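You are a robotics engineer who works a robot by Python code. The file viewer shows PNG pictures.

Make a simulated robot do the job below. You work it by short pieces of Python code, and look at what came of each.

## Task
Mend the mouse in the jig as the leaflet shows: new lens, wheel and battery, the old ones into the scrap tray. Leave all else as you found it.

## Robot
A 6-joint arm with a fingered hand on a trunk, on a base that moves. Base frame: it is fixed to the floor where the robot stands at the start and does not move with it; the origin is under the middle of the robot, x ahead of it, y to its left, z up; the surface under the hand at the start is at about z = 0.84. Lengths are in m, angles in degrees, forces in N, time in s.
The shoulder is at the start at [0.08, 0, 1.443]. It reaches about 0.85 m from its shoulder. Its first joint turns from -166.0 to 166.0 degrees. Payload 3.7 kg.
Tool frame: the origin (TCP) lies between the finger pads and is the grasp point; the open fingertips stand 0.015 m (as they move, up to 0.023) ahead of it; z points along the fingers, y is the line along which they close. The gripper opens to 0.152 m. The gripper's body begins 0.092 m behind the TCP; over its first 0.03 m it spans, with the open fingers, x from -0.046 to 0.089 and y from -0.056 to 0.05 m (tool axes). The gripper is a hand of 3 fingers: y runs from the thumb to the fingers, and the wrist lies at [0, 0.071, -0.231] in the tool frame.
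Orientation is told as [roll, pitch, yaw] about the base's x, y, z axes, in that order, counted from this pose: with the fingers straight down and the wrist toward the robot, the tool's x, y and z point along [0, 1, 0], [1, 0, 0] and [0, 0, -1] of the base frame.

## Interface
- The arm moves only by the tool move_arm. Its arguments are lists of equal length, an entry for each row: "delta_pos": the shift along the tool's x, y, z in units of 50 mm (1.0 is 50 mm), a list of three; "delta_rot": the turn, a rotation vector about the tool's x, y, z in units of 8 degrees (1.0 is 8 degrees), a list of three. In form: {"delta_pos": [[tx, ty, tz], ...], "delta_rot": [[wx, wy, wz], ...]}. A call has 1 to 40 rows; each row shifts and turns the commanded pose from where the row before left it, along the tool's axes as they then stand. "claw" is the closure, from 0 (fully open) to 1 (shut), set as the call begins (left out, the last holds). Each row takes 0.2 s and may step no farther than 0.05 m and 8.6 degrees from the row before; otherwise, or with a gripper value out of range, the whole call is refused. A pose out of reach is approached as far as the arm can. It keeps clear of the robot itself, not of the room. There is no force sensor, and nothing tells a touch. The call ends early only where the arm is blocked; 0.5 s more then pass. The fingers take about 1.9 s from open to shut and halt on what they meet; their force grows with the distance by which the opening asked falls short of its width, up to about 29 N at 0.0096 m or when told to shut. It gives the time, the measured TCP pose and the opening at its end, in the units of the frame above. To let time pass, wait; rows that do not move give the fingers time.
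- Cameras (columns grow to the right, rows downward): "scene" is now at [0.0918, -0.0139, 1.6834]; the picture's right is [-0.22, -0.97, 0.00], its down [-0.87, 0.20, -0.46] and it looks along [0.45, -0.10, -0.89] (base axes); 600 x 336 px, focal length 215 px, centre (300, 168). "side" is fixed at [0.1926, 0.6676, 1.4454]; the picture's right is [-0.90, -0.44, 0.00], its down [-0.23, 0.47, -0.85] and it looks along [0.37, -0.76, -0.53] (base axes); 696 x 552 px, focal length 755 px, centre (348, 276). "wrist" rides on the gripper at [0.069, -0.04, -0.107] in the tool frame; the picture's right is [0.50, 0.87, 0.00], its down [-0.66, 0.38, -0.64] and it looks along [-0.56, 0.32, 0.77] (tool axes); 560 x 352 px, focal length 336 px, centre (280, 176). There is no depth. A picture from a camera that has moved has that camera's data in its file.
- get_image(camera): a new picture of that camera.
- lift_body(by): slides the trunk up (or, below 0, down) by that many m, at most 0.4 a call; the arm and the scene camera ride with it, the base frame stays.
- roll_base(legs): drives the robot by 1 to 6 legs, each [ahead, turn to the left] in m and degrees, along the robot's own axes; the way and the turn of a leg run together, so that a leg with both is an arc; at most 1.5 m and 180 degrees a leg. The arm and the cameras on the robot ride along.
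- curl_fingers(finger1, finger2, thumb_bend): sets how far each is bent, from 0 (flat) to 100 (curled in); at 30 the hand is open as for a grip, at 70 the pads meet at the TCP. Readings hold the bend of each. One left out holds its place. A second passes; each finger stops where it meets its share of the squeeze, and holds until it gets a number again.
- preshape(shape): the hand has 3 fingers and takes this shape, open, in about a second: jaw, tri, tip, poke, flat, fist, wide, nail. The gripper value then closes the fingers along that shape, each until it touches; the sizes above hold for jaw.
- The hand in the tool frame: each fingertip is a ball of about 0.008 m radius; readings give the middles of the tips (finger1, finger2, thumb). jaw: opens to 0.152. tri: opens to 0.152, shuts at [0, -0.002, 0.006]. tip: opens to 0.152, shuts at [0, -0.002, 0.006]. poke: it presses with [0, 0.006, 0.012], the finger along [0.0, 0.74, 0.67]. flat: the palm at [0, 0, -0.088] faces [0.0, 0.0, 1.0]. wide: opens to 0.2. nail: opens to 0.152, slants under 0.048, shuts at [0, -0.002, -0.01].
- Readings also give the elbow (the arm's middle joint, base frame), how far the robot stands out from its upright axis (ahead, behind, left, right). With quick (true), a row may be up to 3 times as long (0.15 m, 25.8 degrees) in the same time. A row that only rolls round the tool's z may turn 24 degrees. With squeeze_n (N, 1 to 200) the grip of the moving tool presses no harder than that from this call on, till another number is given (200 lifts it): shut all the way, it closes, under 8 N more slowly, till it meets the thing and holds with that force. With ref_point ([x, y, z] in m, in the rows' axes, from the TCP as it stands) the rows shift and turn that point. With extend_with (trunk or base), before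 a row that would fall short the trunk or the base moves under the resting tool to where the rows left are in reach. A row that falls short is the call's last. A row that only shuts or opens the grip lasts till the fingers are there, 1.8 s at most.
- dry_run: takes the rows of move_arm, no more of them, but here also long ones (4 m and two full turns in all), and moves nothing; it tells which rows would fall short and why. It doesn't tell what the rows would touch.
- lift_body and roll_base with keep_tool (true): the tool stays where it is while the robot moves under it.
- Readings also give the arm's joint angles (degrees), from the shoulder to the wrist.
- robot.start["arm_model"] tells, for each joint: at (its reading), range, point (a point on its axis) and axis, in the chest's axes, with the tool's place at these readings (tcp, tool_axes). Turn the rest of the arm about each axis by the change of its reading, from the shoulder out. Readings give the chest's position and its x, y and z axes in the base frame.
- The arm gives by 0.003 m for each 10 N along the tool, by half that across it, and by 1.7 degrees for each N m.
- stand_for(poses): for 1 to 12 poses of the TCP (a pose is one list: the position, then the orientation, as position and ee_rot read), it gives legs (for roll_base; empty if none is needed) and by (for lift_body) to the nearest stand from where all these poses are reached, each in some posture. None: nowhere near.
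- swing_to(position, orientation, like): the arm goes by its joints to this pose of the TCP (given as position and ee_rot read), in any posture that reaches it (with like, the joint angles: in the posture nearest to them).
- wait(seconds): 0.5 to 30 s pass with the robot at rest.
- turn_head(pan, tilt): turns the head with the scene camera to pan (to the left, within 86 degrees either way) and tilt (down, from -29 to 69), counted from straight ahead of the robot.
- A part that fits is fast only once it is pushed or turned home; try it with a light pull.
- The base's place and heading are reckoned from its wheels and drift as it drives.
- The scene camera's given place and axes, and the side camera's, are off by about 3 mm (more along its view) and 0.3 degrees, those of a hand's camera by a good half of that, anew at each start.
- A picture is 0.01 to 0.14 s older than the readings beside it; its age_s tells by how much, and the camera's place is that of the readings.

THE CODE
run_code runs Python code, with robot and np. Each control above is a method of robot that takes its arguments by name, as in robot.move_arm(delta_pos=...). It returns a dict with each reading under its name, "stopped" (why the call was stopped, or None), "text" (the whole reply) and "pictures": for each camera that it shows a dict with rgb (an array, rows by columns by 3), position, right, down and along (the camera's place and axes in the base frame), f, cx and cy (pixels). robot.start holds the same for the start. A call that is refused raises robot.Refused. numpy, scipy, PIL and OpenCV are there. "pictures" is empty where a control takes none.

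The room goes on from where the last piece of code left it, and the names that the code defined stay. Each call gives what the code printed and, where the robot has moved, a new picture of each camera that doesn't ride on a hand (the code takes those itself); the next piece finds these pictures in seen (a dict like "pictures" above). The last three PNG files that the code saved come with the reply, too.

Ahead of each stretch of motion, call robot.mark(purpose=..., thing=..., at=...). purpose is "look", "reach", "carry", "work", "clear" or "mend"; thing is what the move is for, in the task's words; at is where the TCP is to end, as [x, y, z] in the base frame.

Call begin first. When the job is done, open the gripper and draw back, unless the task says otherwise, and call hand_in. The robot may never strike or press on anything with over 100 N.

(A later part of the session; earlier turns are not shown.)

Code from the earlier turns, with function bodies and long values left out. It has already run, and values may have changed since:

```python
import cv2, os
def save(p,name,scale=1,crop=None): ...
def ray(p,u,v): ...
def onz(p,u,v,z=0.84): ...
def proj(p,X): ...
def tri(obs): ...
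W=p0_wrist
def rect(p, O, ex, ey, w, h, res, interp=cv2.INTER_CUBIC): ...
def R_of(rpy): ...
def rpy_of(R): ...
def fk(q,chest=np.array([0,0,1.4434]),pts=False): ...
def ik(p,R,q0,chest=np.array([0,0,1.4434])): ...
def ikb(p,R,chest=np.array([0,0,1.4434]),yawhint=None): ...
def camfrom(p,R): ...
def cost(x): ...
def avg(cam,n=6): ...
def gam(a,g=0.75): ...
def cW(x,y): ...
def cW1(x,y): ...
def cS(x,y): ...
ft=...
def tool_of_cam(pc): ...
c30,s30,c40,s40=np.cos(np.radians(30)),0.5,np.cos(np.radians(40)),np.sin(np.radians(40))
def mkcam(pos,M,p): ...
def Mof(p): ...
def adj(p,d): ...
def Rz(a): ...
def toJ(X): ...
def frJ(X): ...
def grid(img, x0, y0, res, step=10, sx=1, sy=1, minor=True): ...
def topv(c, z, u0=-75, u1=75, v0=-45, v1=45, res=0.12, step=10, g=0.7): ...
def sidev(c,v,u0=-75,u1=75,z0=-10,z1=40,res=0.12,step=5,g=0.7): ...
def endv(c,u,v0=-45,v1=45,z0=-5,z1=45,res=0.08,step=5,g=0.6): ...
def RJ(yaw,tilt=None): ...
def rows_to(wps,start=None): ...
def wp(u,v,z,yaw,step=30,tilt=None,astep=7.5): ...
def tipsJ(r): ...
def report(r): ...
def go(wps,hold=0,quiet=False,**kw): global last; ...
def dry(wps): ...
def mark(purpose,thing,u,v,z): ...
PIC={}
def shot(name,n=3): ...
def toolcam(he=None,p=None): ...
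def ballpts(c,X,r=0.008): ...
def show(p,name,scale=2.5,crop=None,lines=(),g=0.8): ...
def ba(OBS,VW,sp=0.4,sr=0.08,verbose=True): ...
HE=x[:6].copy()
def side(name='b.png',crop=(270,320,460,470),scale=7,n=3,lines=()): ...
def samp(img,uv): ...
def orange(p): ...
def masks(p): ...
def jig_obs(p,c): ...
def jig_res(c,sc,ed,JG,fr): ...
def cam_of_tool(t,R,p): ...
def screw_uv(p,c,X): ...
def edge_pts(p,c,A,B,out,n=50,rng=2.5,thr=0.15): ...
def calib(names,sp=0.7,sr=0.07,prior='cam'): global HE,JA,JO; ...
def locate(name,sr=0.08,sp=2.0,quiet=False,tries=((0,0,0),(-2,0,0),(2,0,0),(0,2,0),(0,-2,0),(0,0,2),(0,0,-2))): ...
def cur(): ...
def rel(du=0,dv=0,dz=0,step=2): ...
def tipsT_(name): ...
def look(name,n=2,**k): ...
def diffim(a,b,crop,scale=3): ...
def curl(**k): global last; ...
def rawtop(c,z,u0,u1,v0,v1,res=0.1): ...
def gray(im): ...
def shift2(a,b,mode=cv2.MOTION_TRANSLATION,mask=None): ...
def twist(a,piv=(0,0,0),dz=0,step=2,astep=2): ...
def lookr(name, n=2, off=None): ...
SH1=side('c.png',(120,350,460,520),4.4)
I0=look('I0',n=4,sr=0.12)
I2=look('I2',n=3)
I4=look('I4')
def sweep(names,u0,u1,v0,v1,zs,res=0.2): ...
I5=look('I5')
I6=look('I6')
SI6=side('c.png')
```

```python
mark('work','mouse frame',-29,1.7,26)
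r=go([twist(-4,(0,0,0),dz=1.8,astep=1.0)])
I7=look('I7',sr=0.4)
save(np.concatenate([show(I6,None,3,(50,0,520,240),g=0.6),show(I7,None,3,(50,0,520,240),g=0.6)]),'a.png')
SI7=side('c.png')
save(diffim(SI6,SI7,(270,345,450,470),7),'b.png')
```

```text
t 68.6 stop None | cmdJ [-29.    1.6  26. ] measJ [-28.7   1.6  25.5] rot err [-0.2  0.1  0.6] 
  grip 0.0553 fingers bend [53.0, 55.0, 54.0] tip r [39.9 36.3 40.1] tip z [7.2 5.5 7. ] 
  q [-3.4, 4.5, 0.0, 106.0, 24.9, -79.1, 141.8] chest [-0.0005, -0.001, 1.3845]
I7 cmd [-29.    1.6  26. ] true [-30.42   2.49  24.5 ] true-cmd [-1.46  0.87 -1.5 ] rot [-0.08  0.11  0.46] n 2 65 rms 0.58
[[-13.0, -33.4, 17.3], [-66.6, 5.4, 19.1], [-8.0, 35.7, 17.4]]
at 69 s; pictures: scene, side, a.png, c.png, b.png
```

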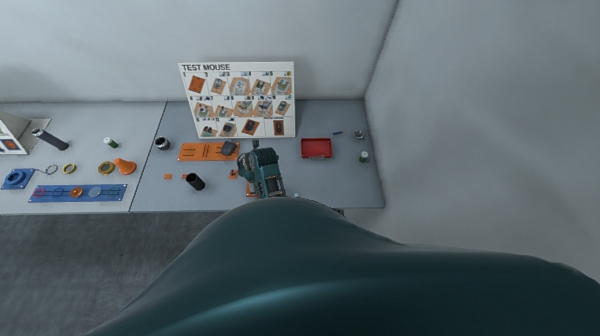

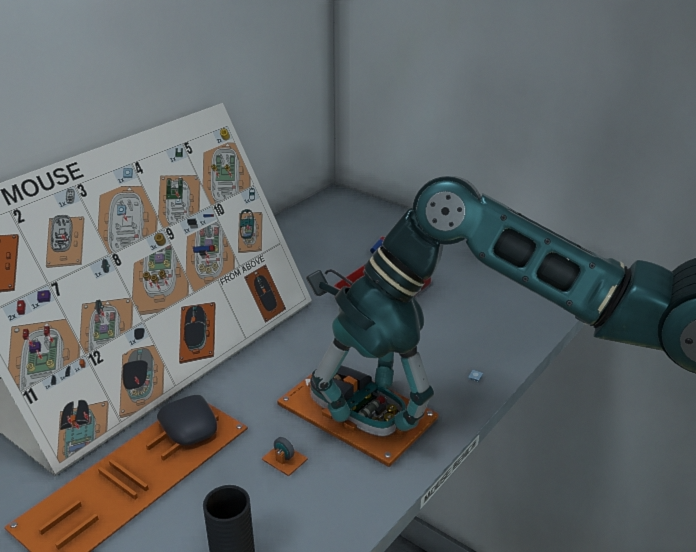

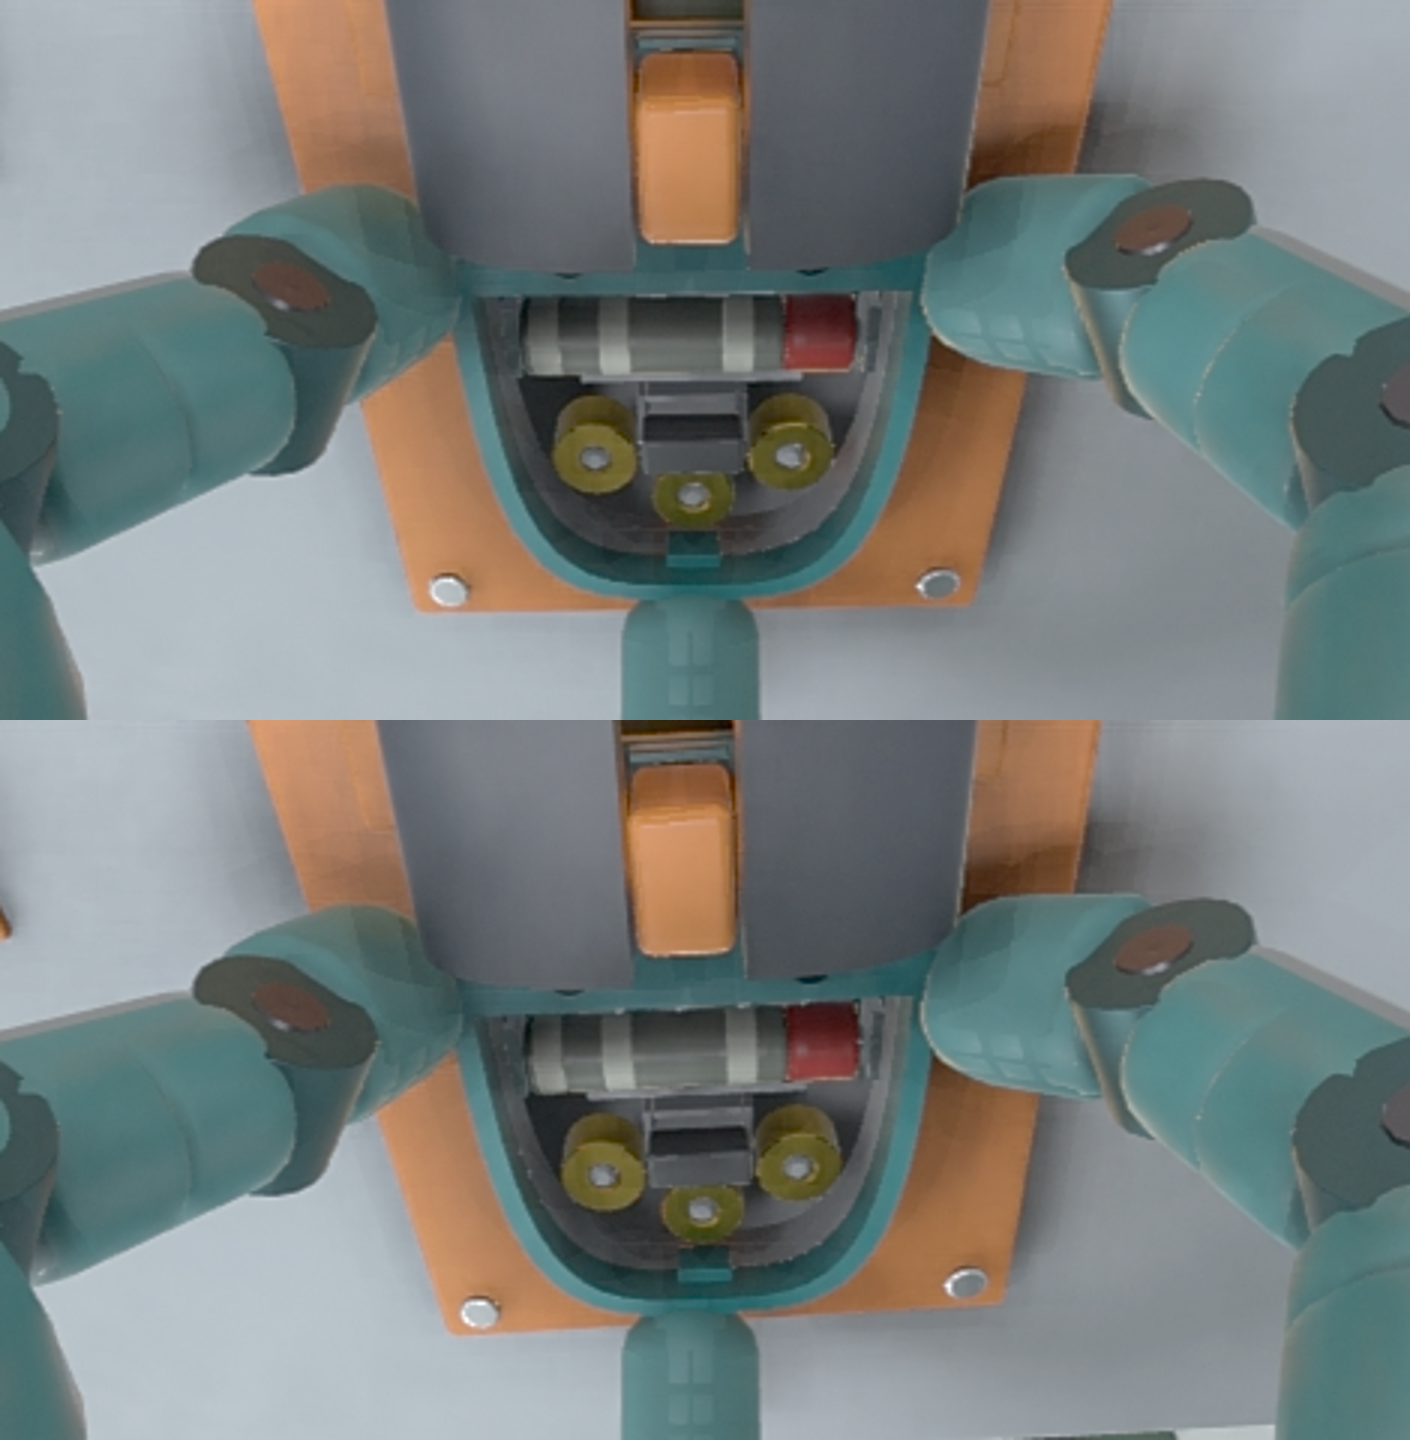

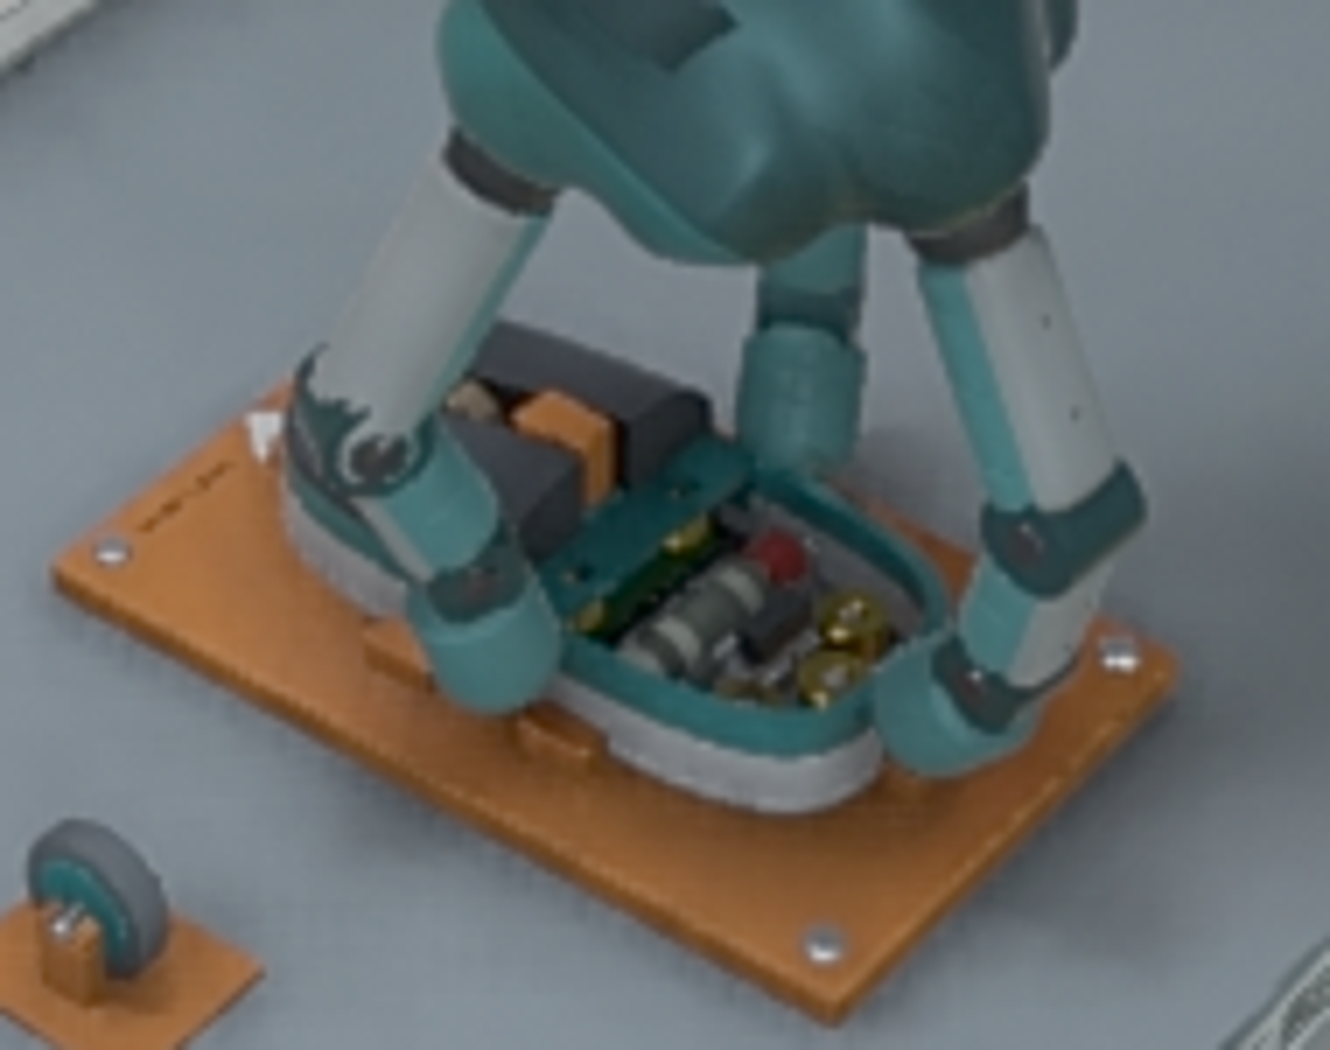

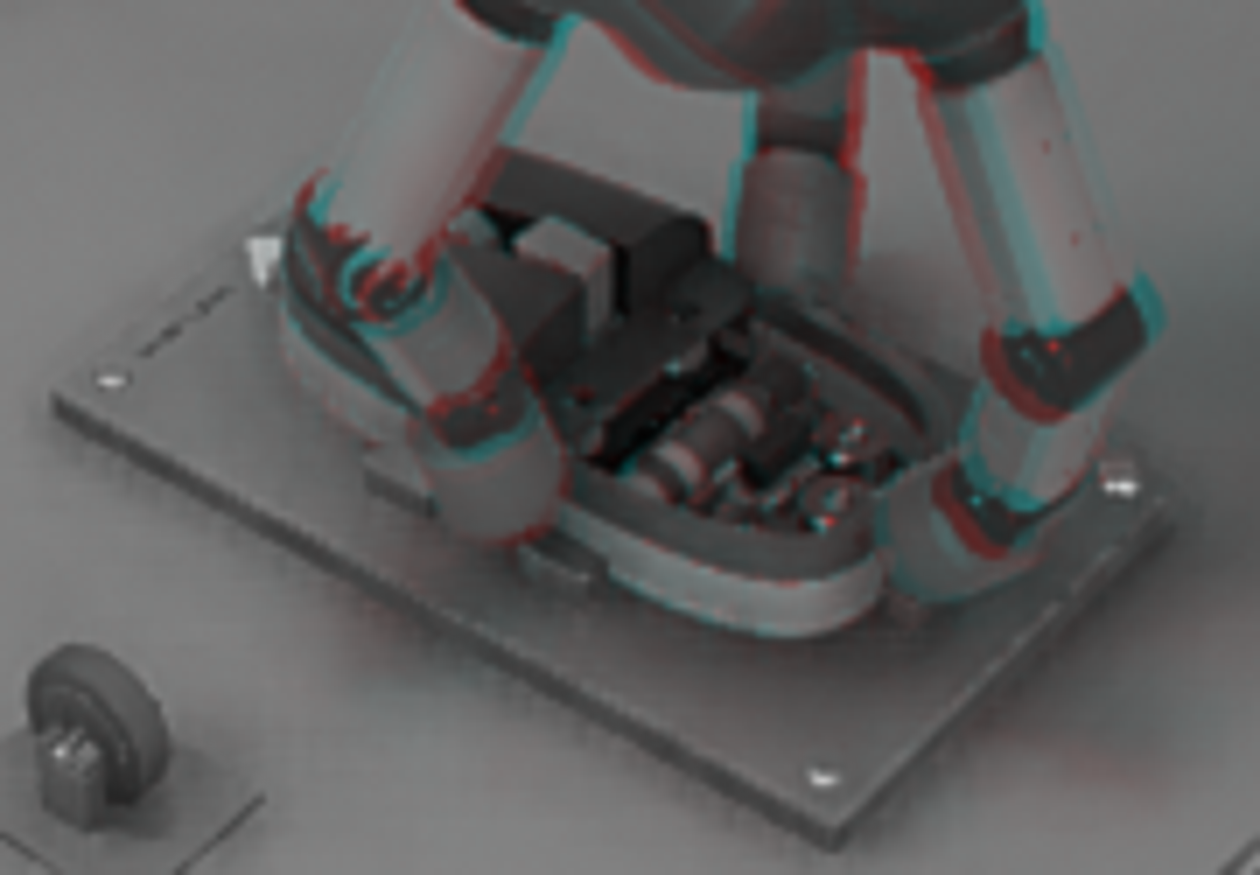

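```python
r=go([twist(-0.7,(0,0,0),dz=2.5,step=0.9)])
I8=look('I8',sr=0.4)
save(np.concatenate([show(I7,None,3,(50,0,520,240),g=0.6),show(I8,None,3,(50,0,520,240),g=0.6)]),'a.png')
SI8=side('c.png')
save(diffim(SI6,SI8,(270,345,450,470),7),'b.png')
```

```text
t 69.6 stop None | cmdJ [-28.9   2.   28.5] measJ [-28.7   2.1  30.4] rot err [-0.2  0.1  0.1] 
  grip 0.0533 fingers bend [54.0, 55.0, 53.0] tip r [39.6 37.  40. ] tip z [5.8 6.  6.2] 
  q [-3.6, 4.7, 0.0, 106.6, 24.2, -79.4, 143.3] chest [-0.0009, -0.0011, 1.3846]
I8 cmd [-28.9   2.   28.5] true [-29.39   2.81  28.88] true-cmd [-0.46  0.83  0.38] rot [-0.15  0.13  0.03] n 2 70 rms 0.57
[[-14.0, -33.7, 23.1], [-66.3, 6.0, 22.9], [-6.1, 35.3, 22.5]]
at 70 s; pictures: scene, side, a.png, c.png, b.png
```

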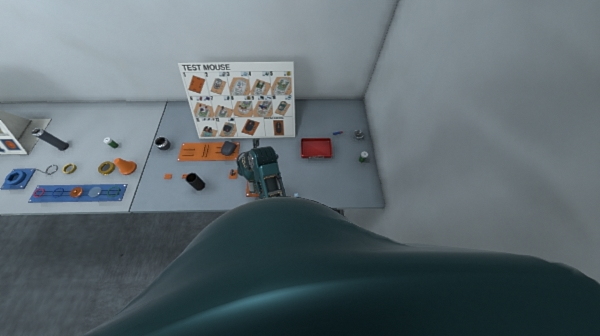

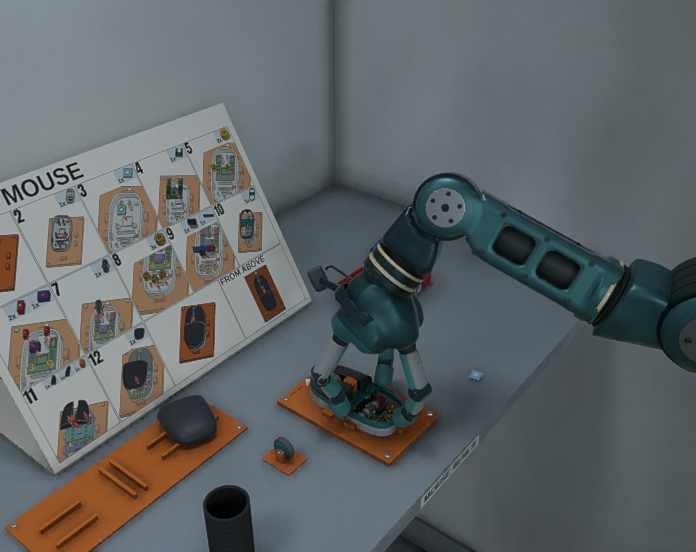

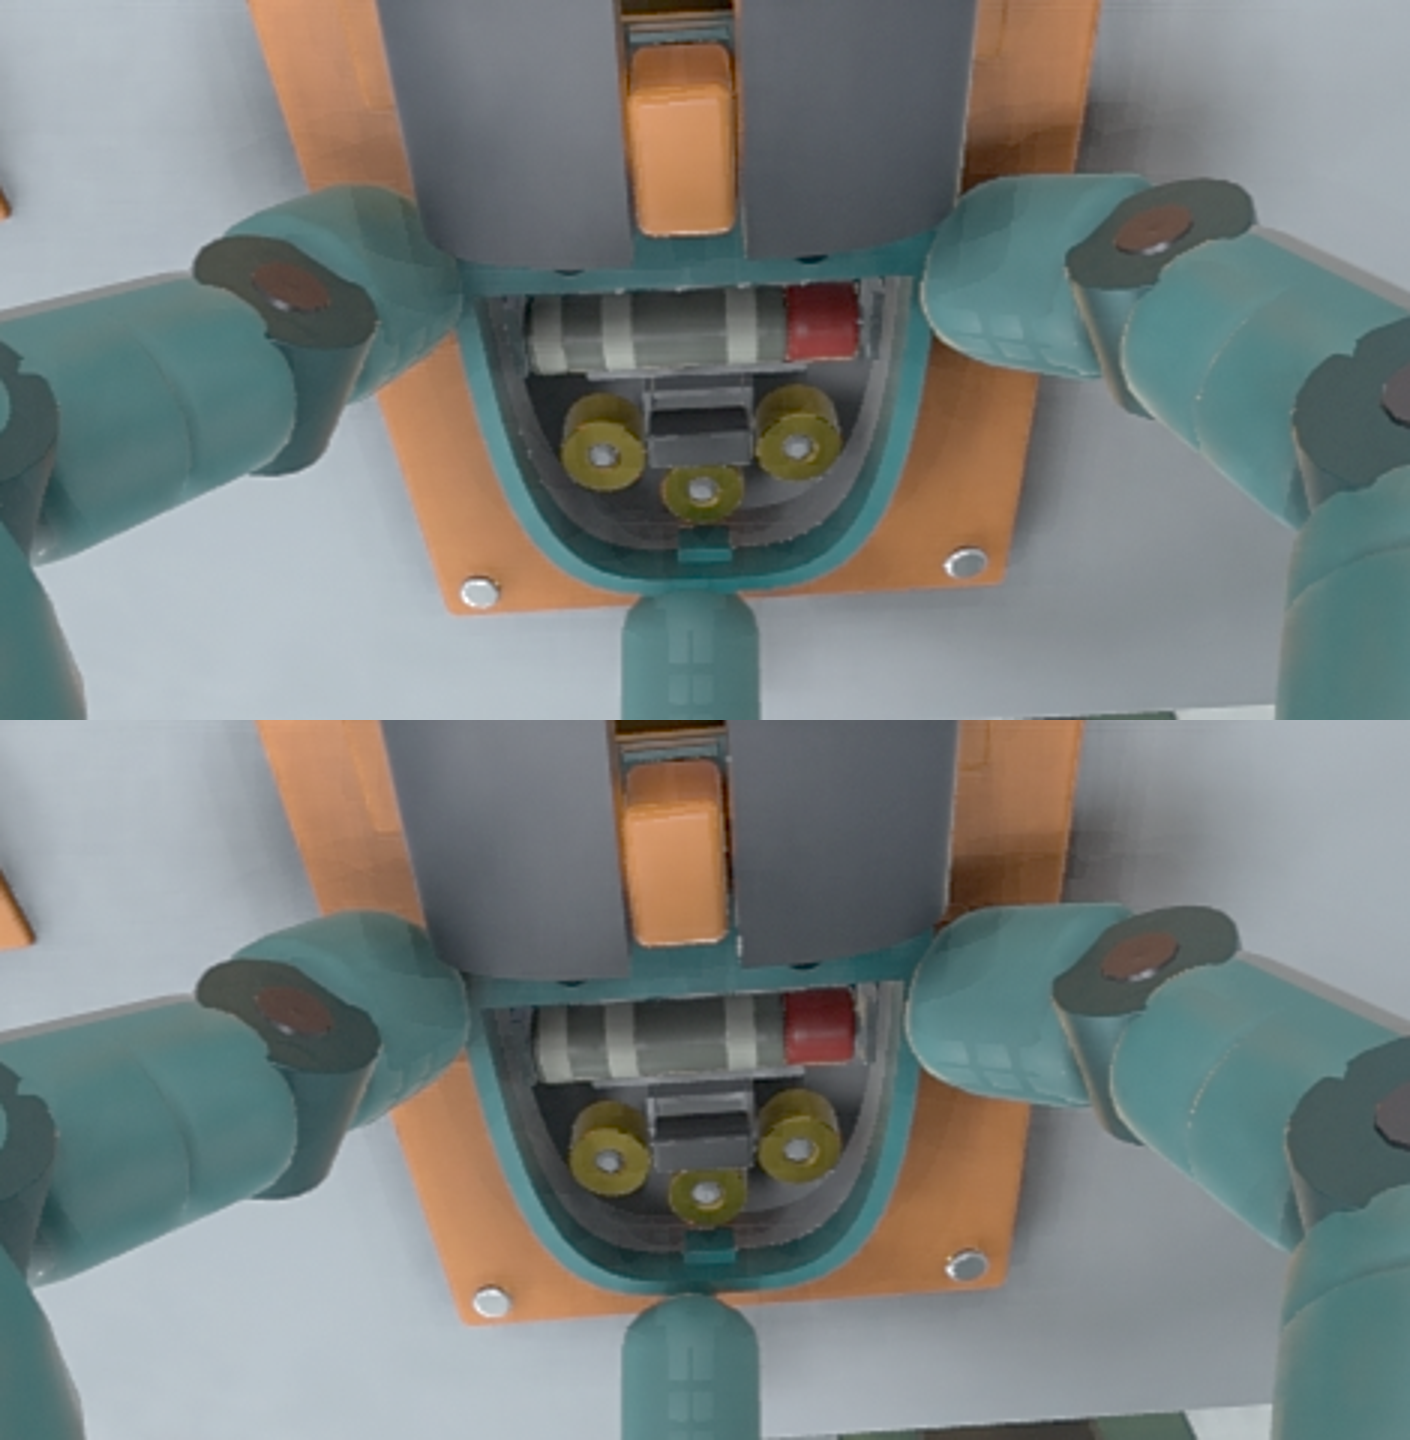

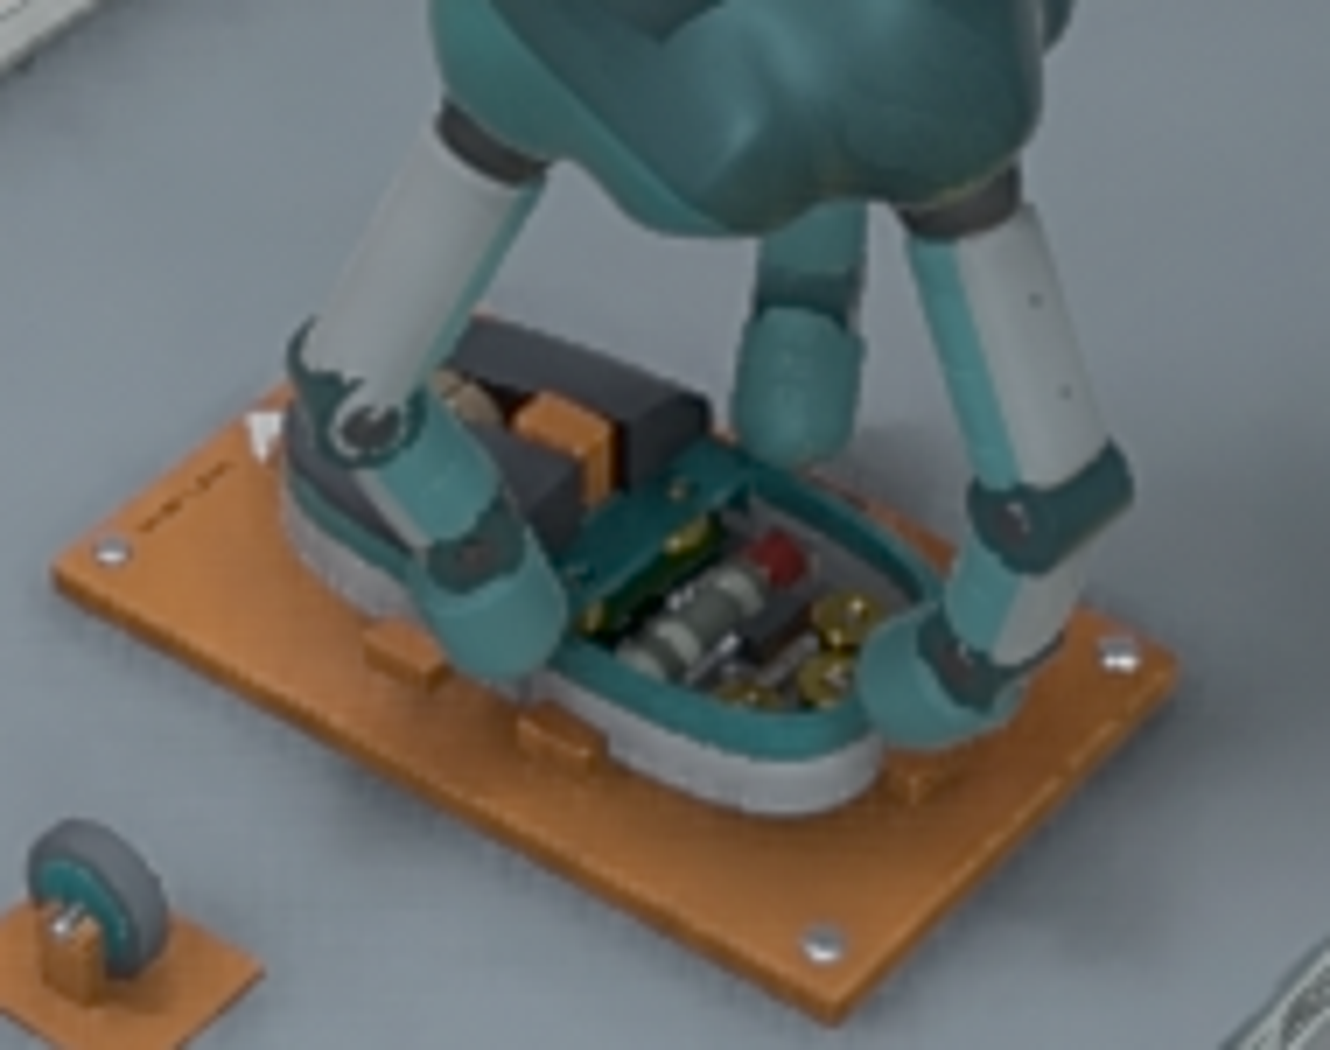

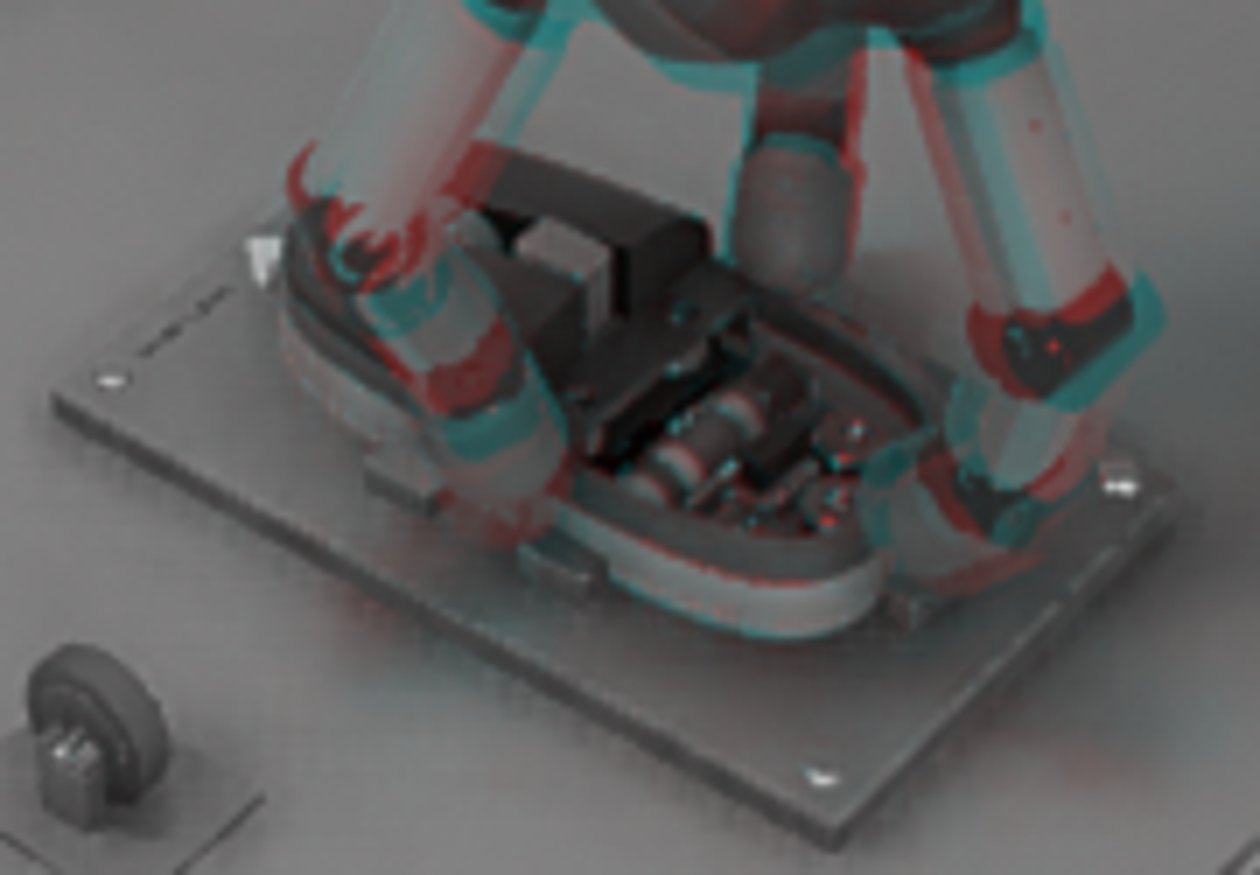

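```python
tc=toolcam(HE)
def hub(u,v,which,off=0.0115):
    # which: 1 finger1 (right in picture), 0 thumb (left)
    er=np.array([c30,s30,0]) if which==1 else np.array([0,-1.,0])
    n=np.cross([0,0,1.],er); n*=np.sign(n@tc['position'])
    o,d=ray(tc,u,v);t=(off-o@n)/(d@n);X=o+d*t
    return np.round([X@er*1e3,X[2]*1e3],1)
data=[('30',(1365/2.5,92/2.5),(25/2.5,88/2.5)),('47',(1175/2.5,160/2.5),(257/2.5,193/2.5)),('50',(50+1210/3,210/3),(50+236/3,267/3)),('54',(50+1139/3,234/3),(50+308/3,290/3)),('58',(50+1079/3,263/3),(50+358/3,321/3))]
for b,f1,th in data: print(b,'f1 distal',hub(*f1,1),'thumb distal',hub(*th,0))
print('knuckle 54',hub(1322/2.5,327/2.5,1,0.013),hub(50/2.5,322/2.5,0,0.013),'58',hub(50+1380/3,400/3,1,0.013))
show(PIC['A4'],'a.png',2.5)
```

```text
30 f1 distal [ 79.8 -21. ] thumb distal [ 80.1 -20.3]
47 f1 distal [ 64.  -17.7] thumb distal [ 58.9 -20.1]
50 f1 distal [ 60.1 -16.9] thumb distal [ 52.3 -20. ]
54 f1 distal [ 54.4 -15.5] thumb distal [ 46.4 -18.5]
58 f1 distal [ 48.8 -15.6] thumb distal [ 41.4 -19.7]
knuckle 54 [ 61.5 -49.6] [ 62.6 -49.7] 58 [ 58.9 -48.4]
at 70 s; pictures: a.png
```

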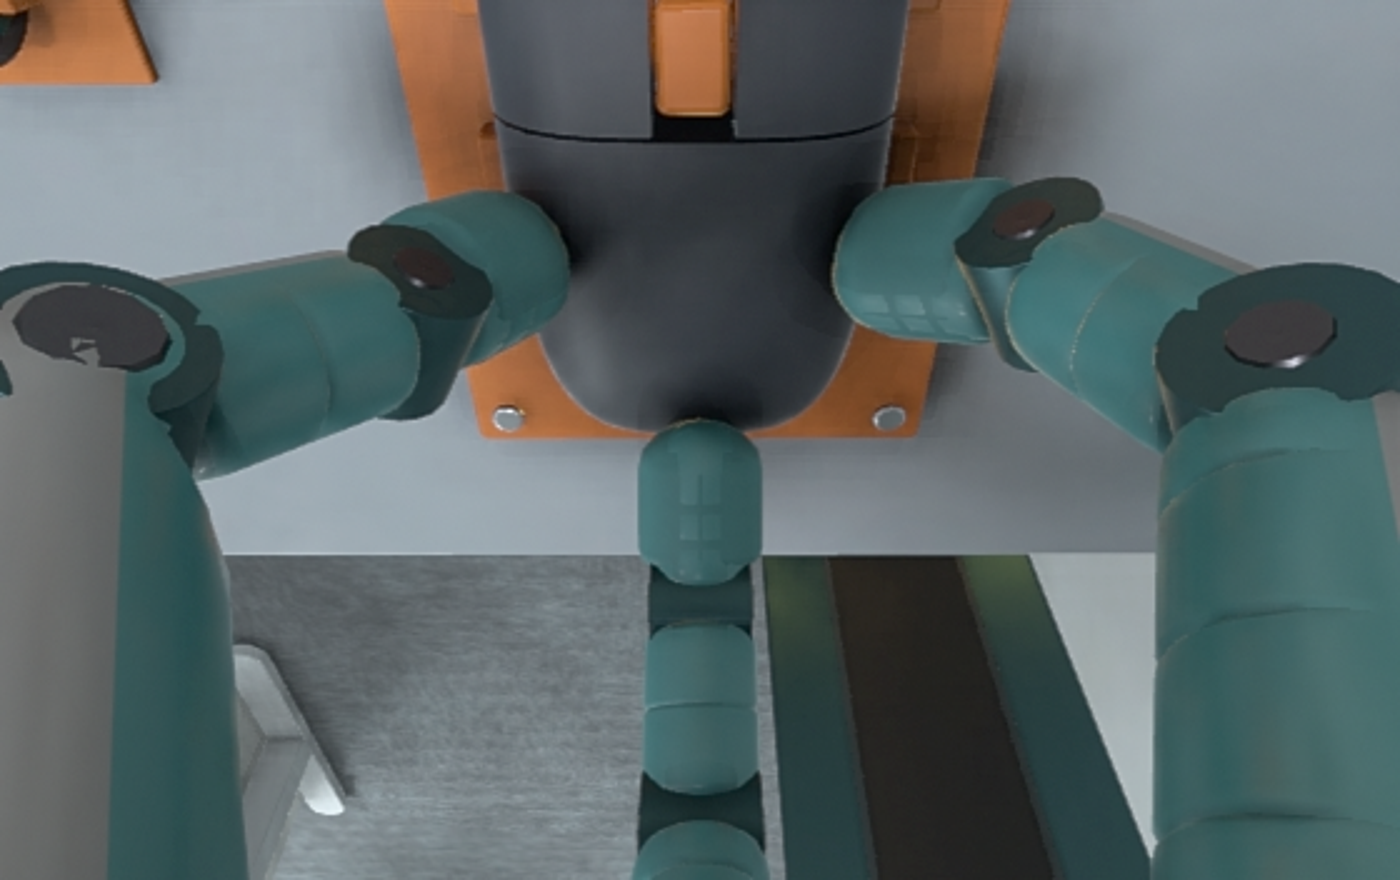

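```python
p=avg('wrist',2); show(p,'a.png',2.5)
show(PIC['I0'],'b.png',2.5)
s=side('c.png',crop=(0,0,696,552),scale=2)
```

```text
at 70 s; pictures: a.png, b.png, c.png
```

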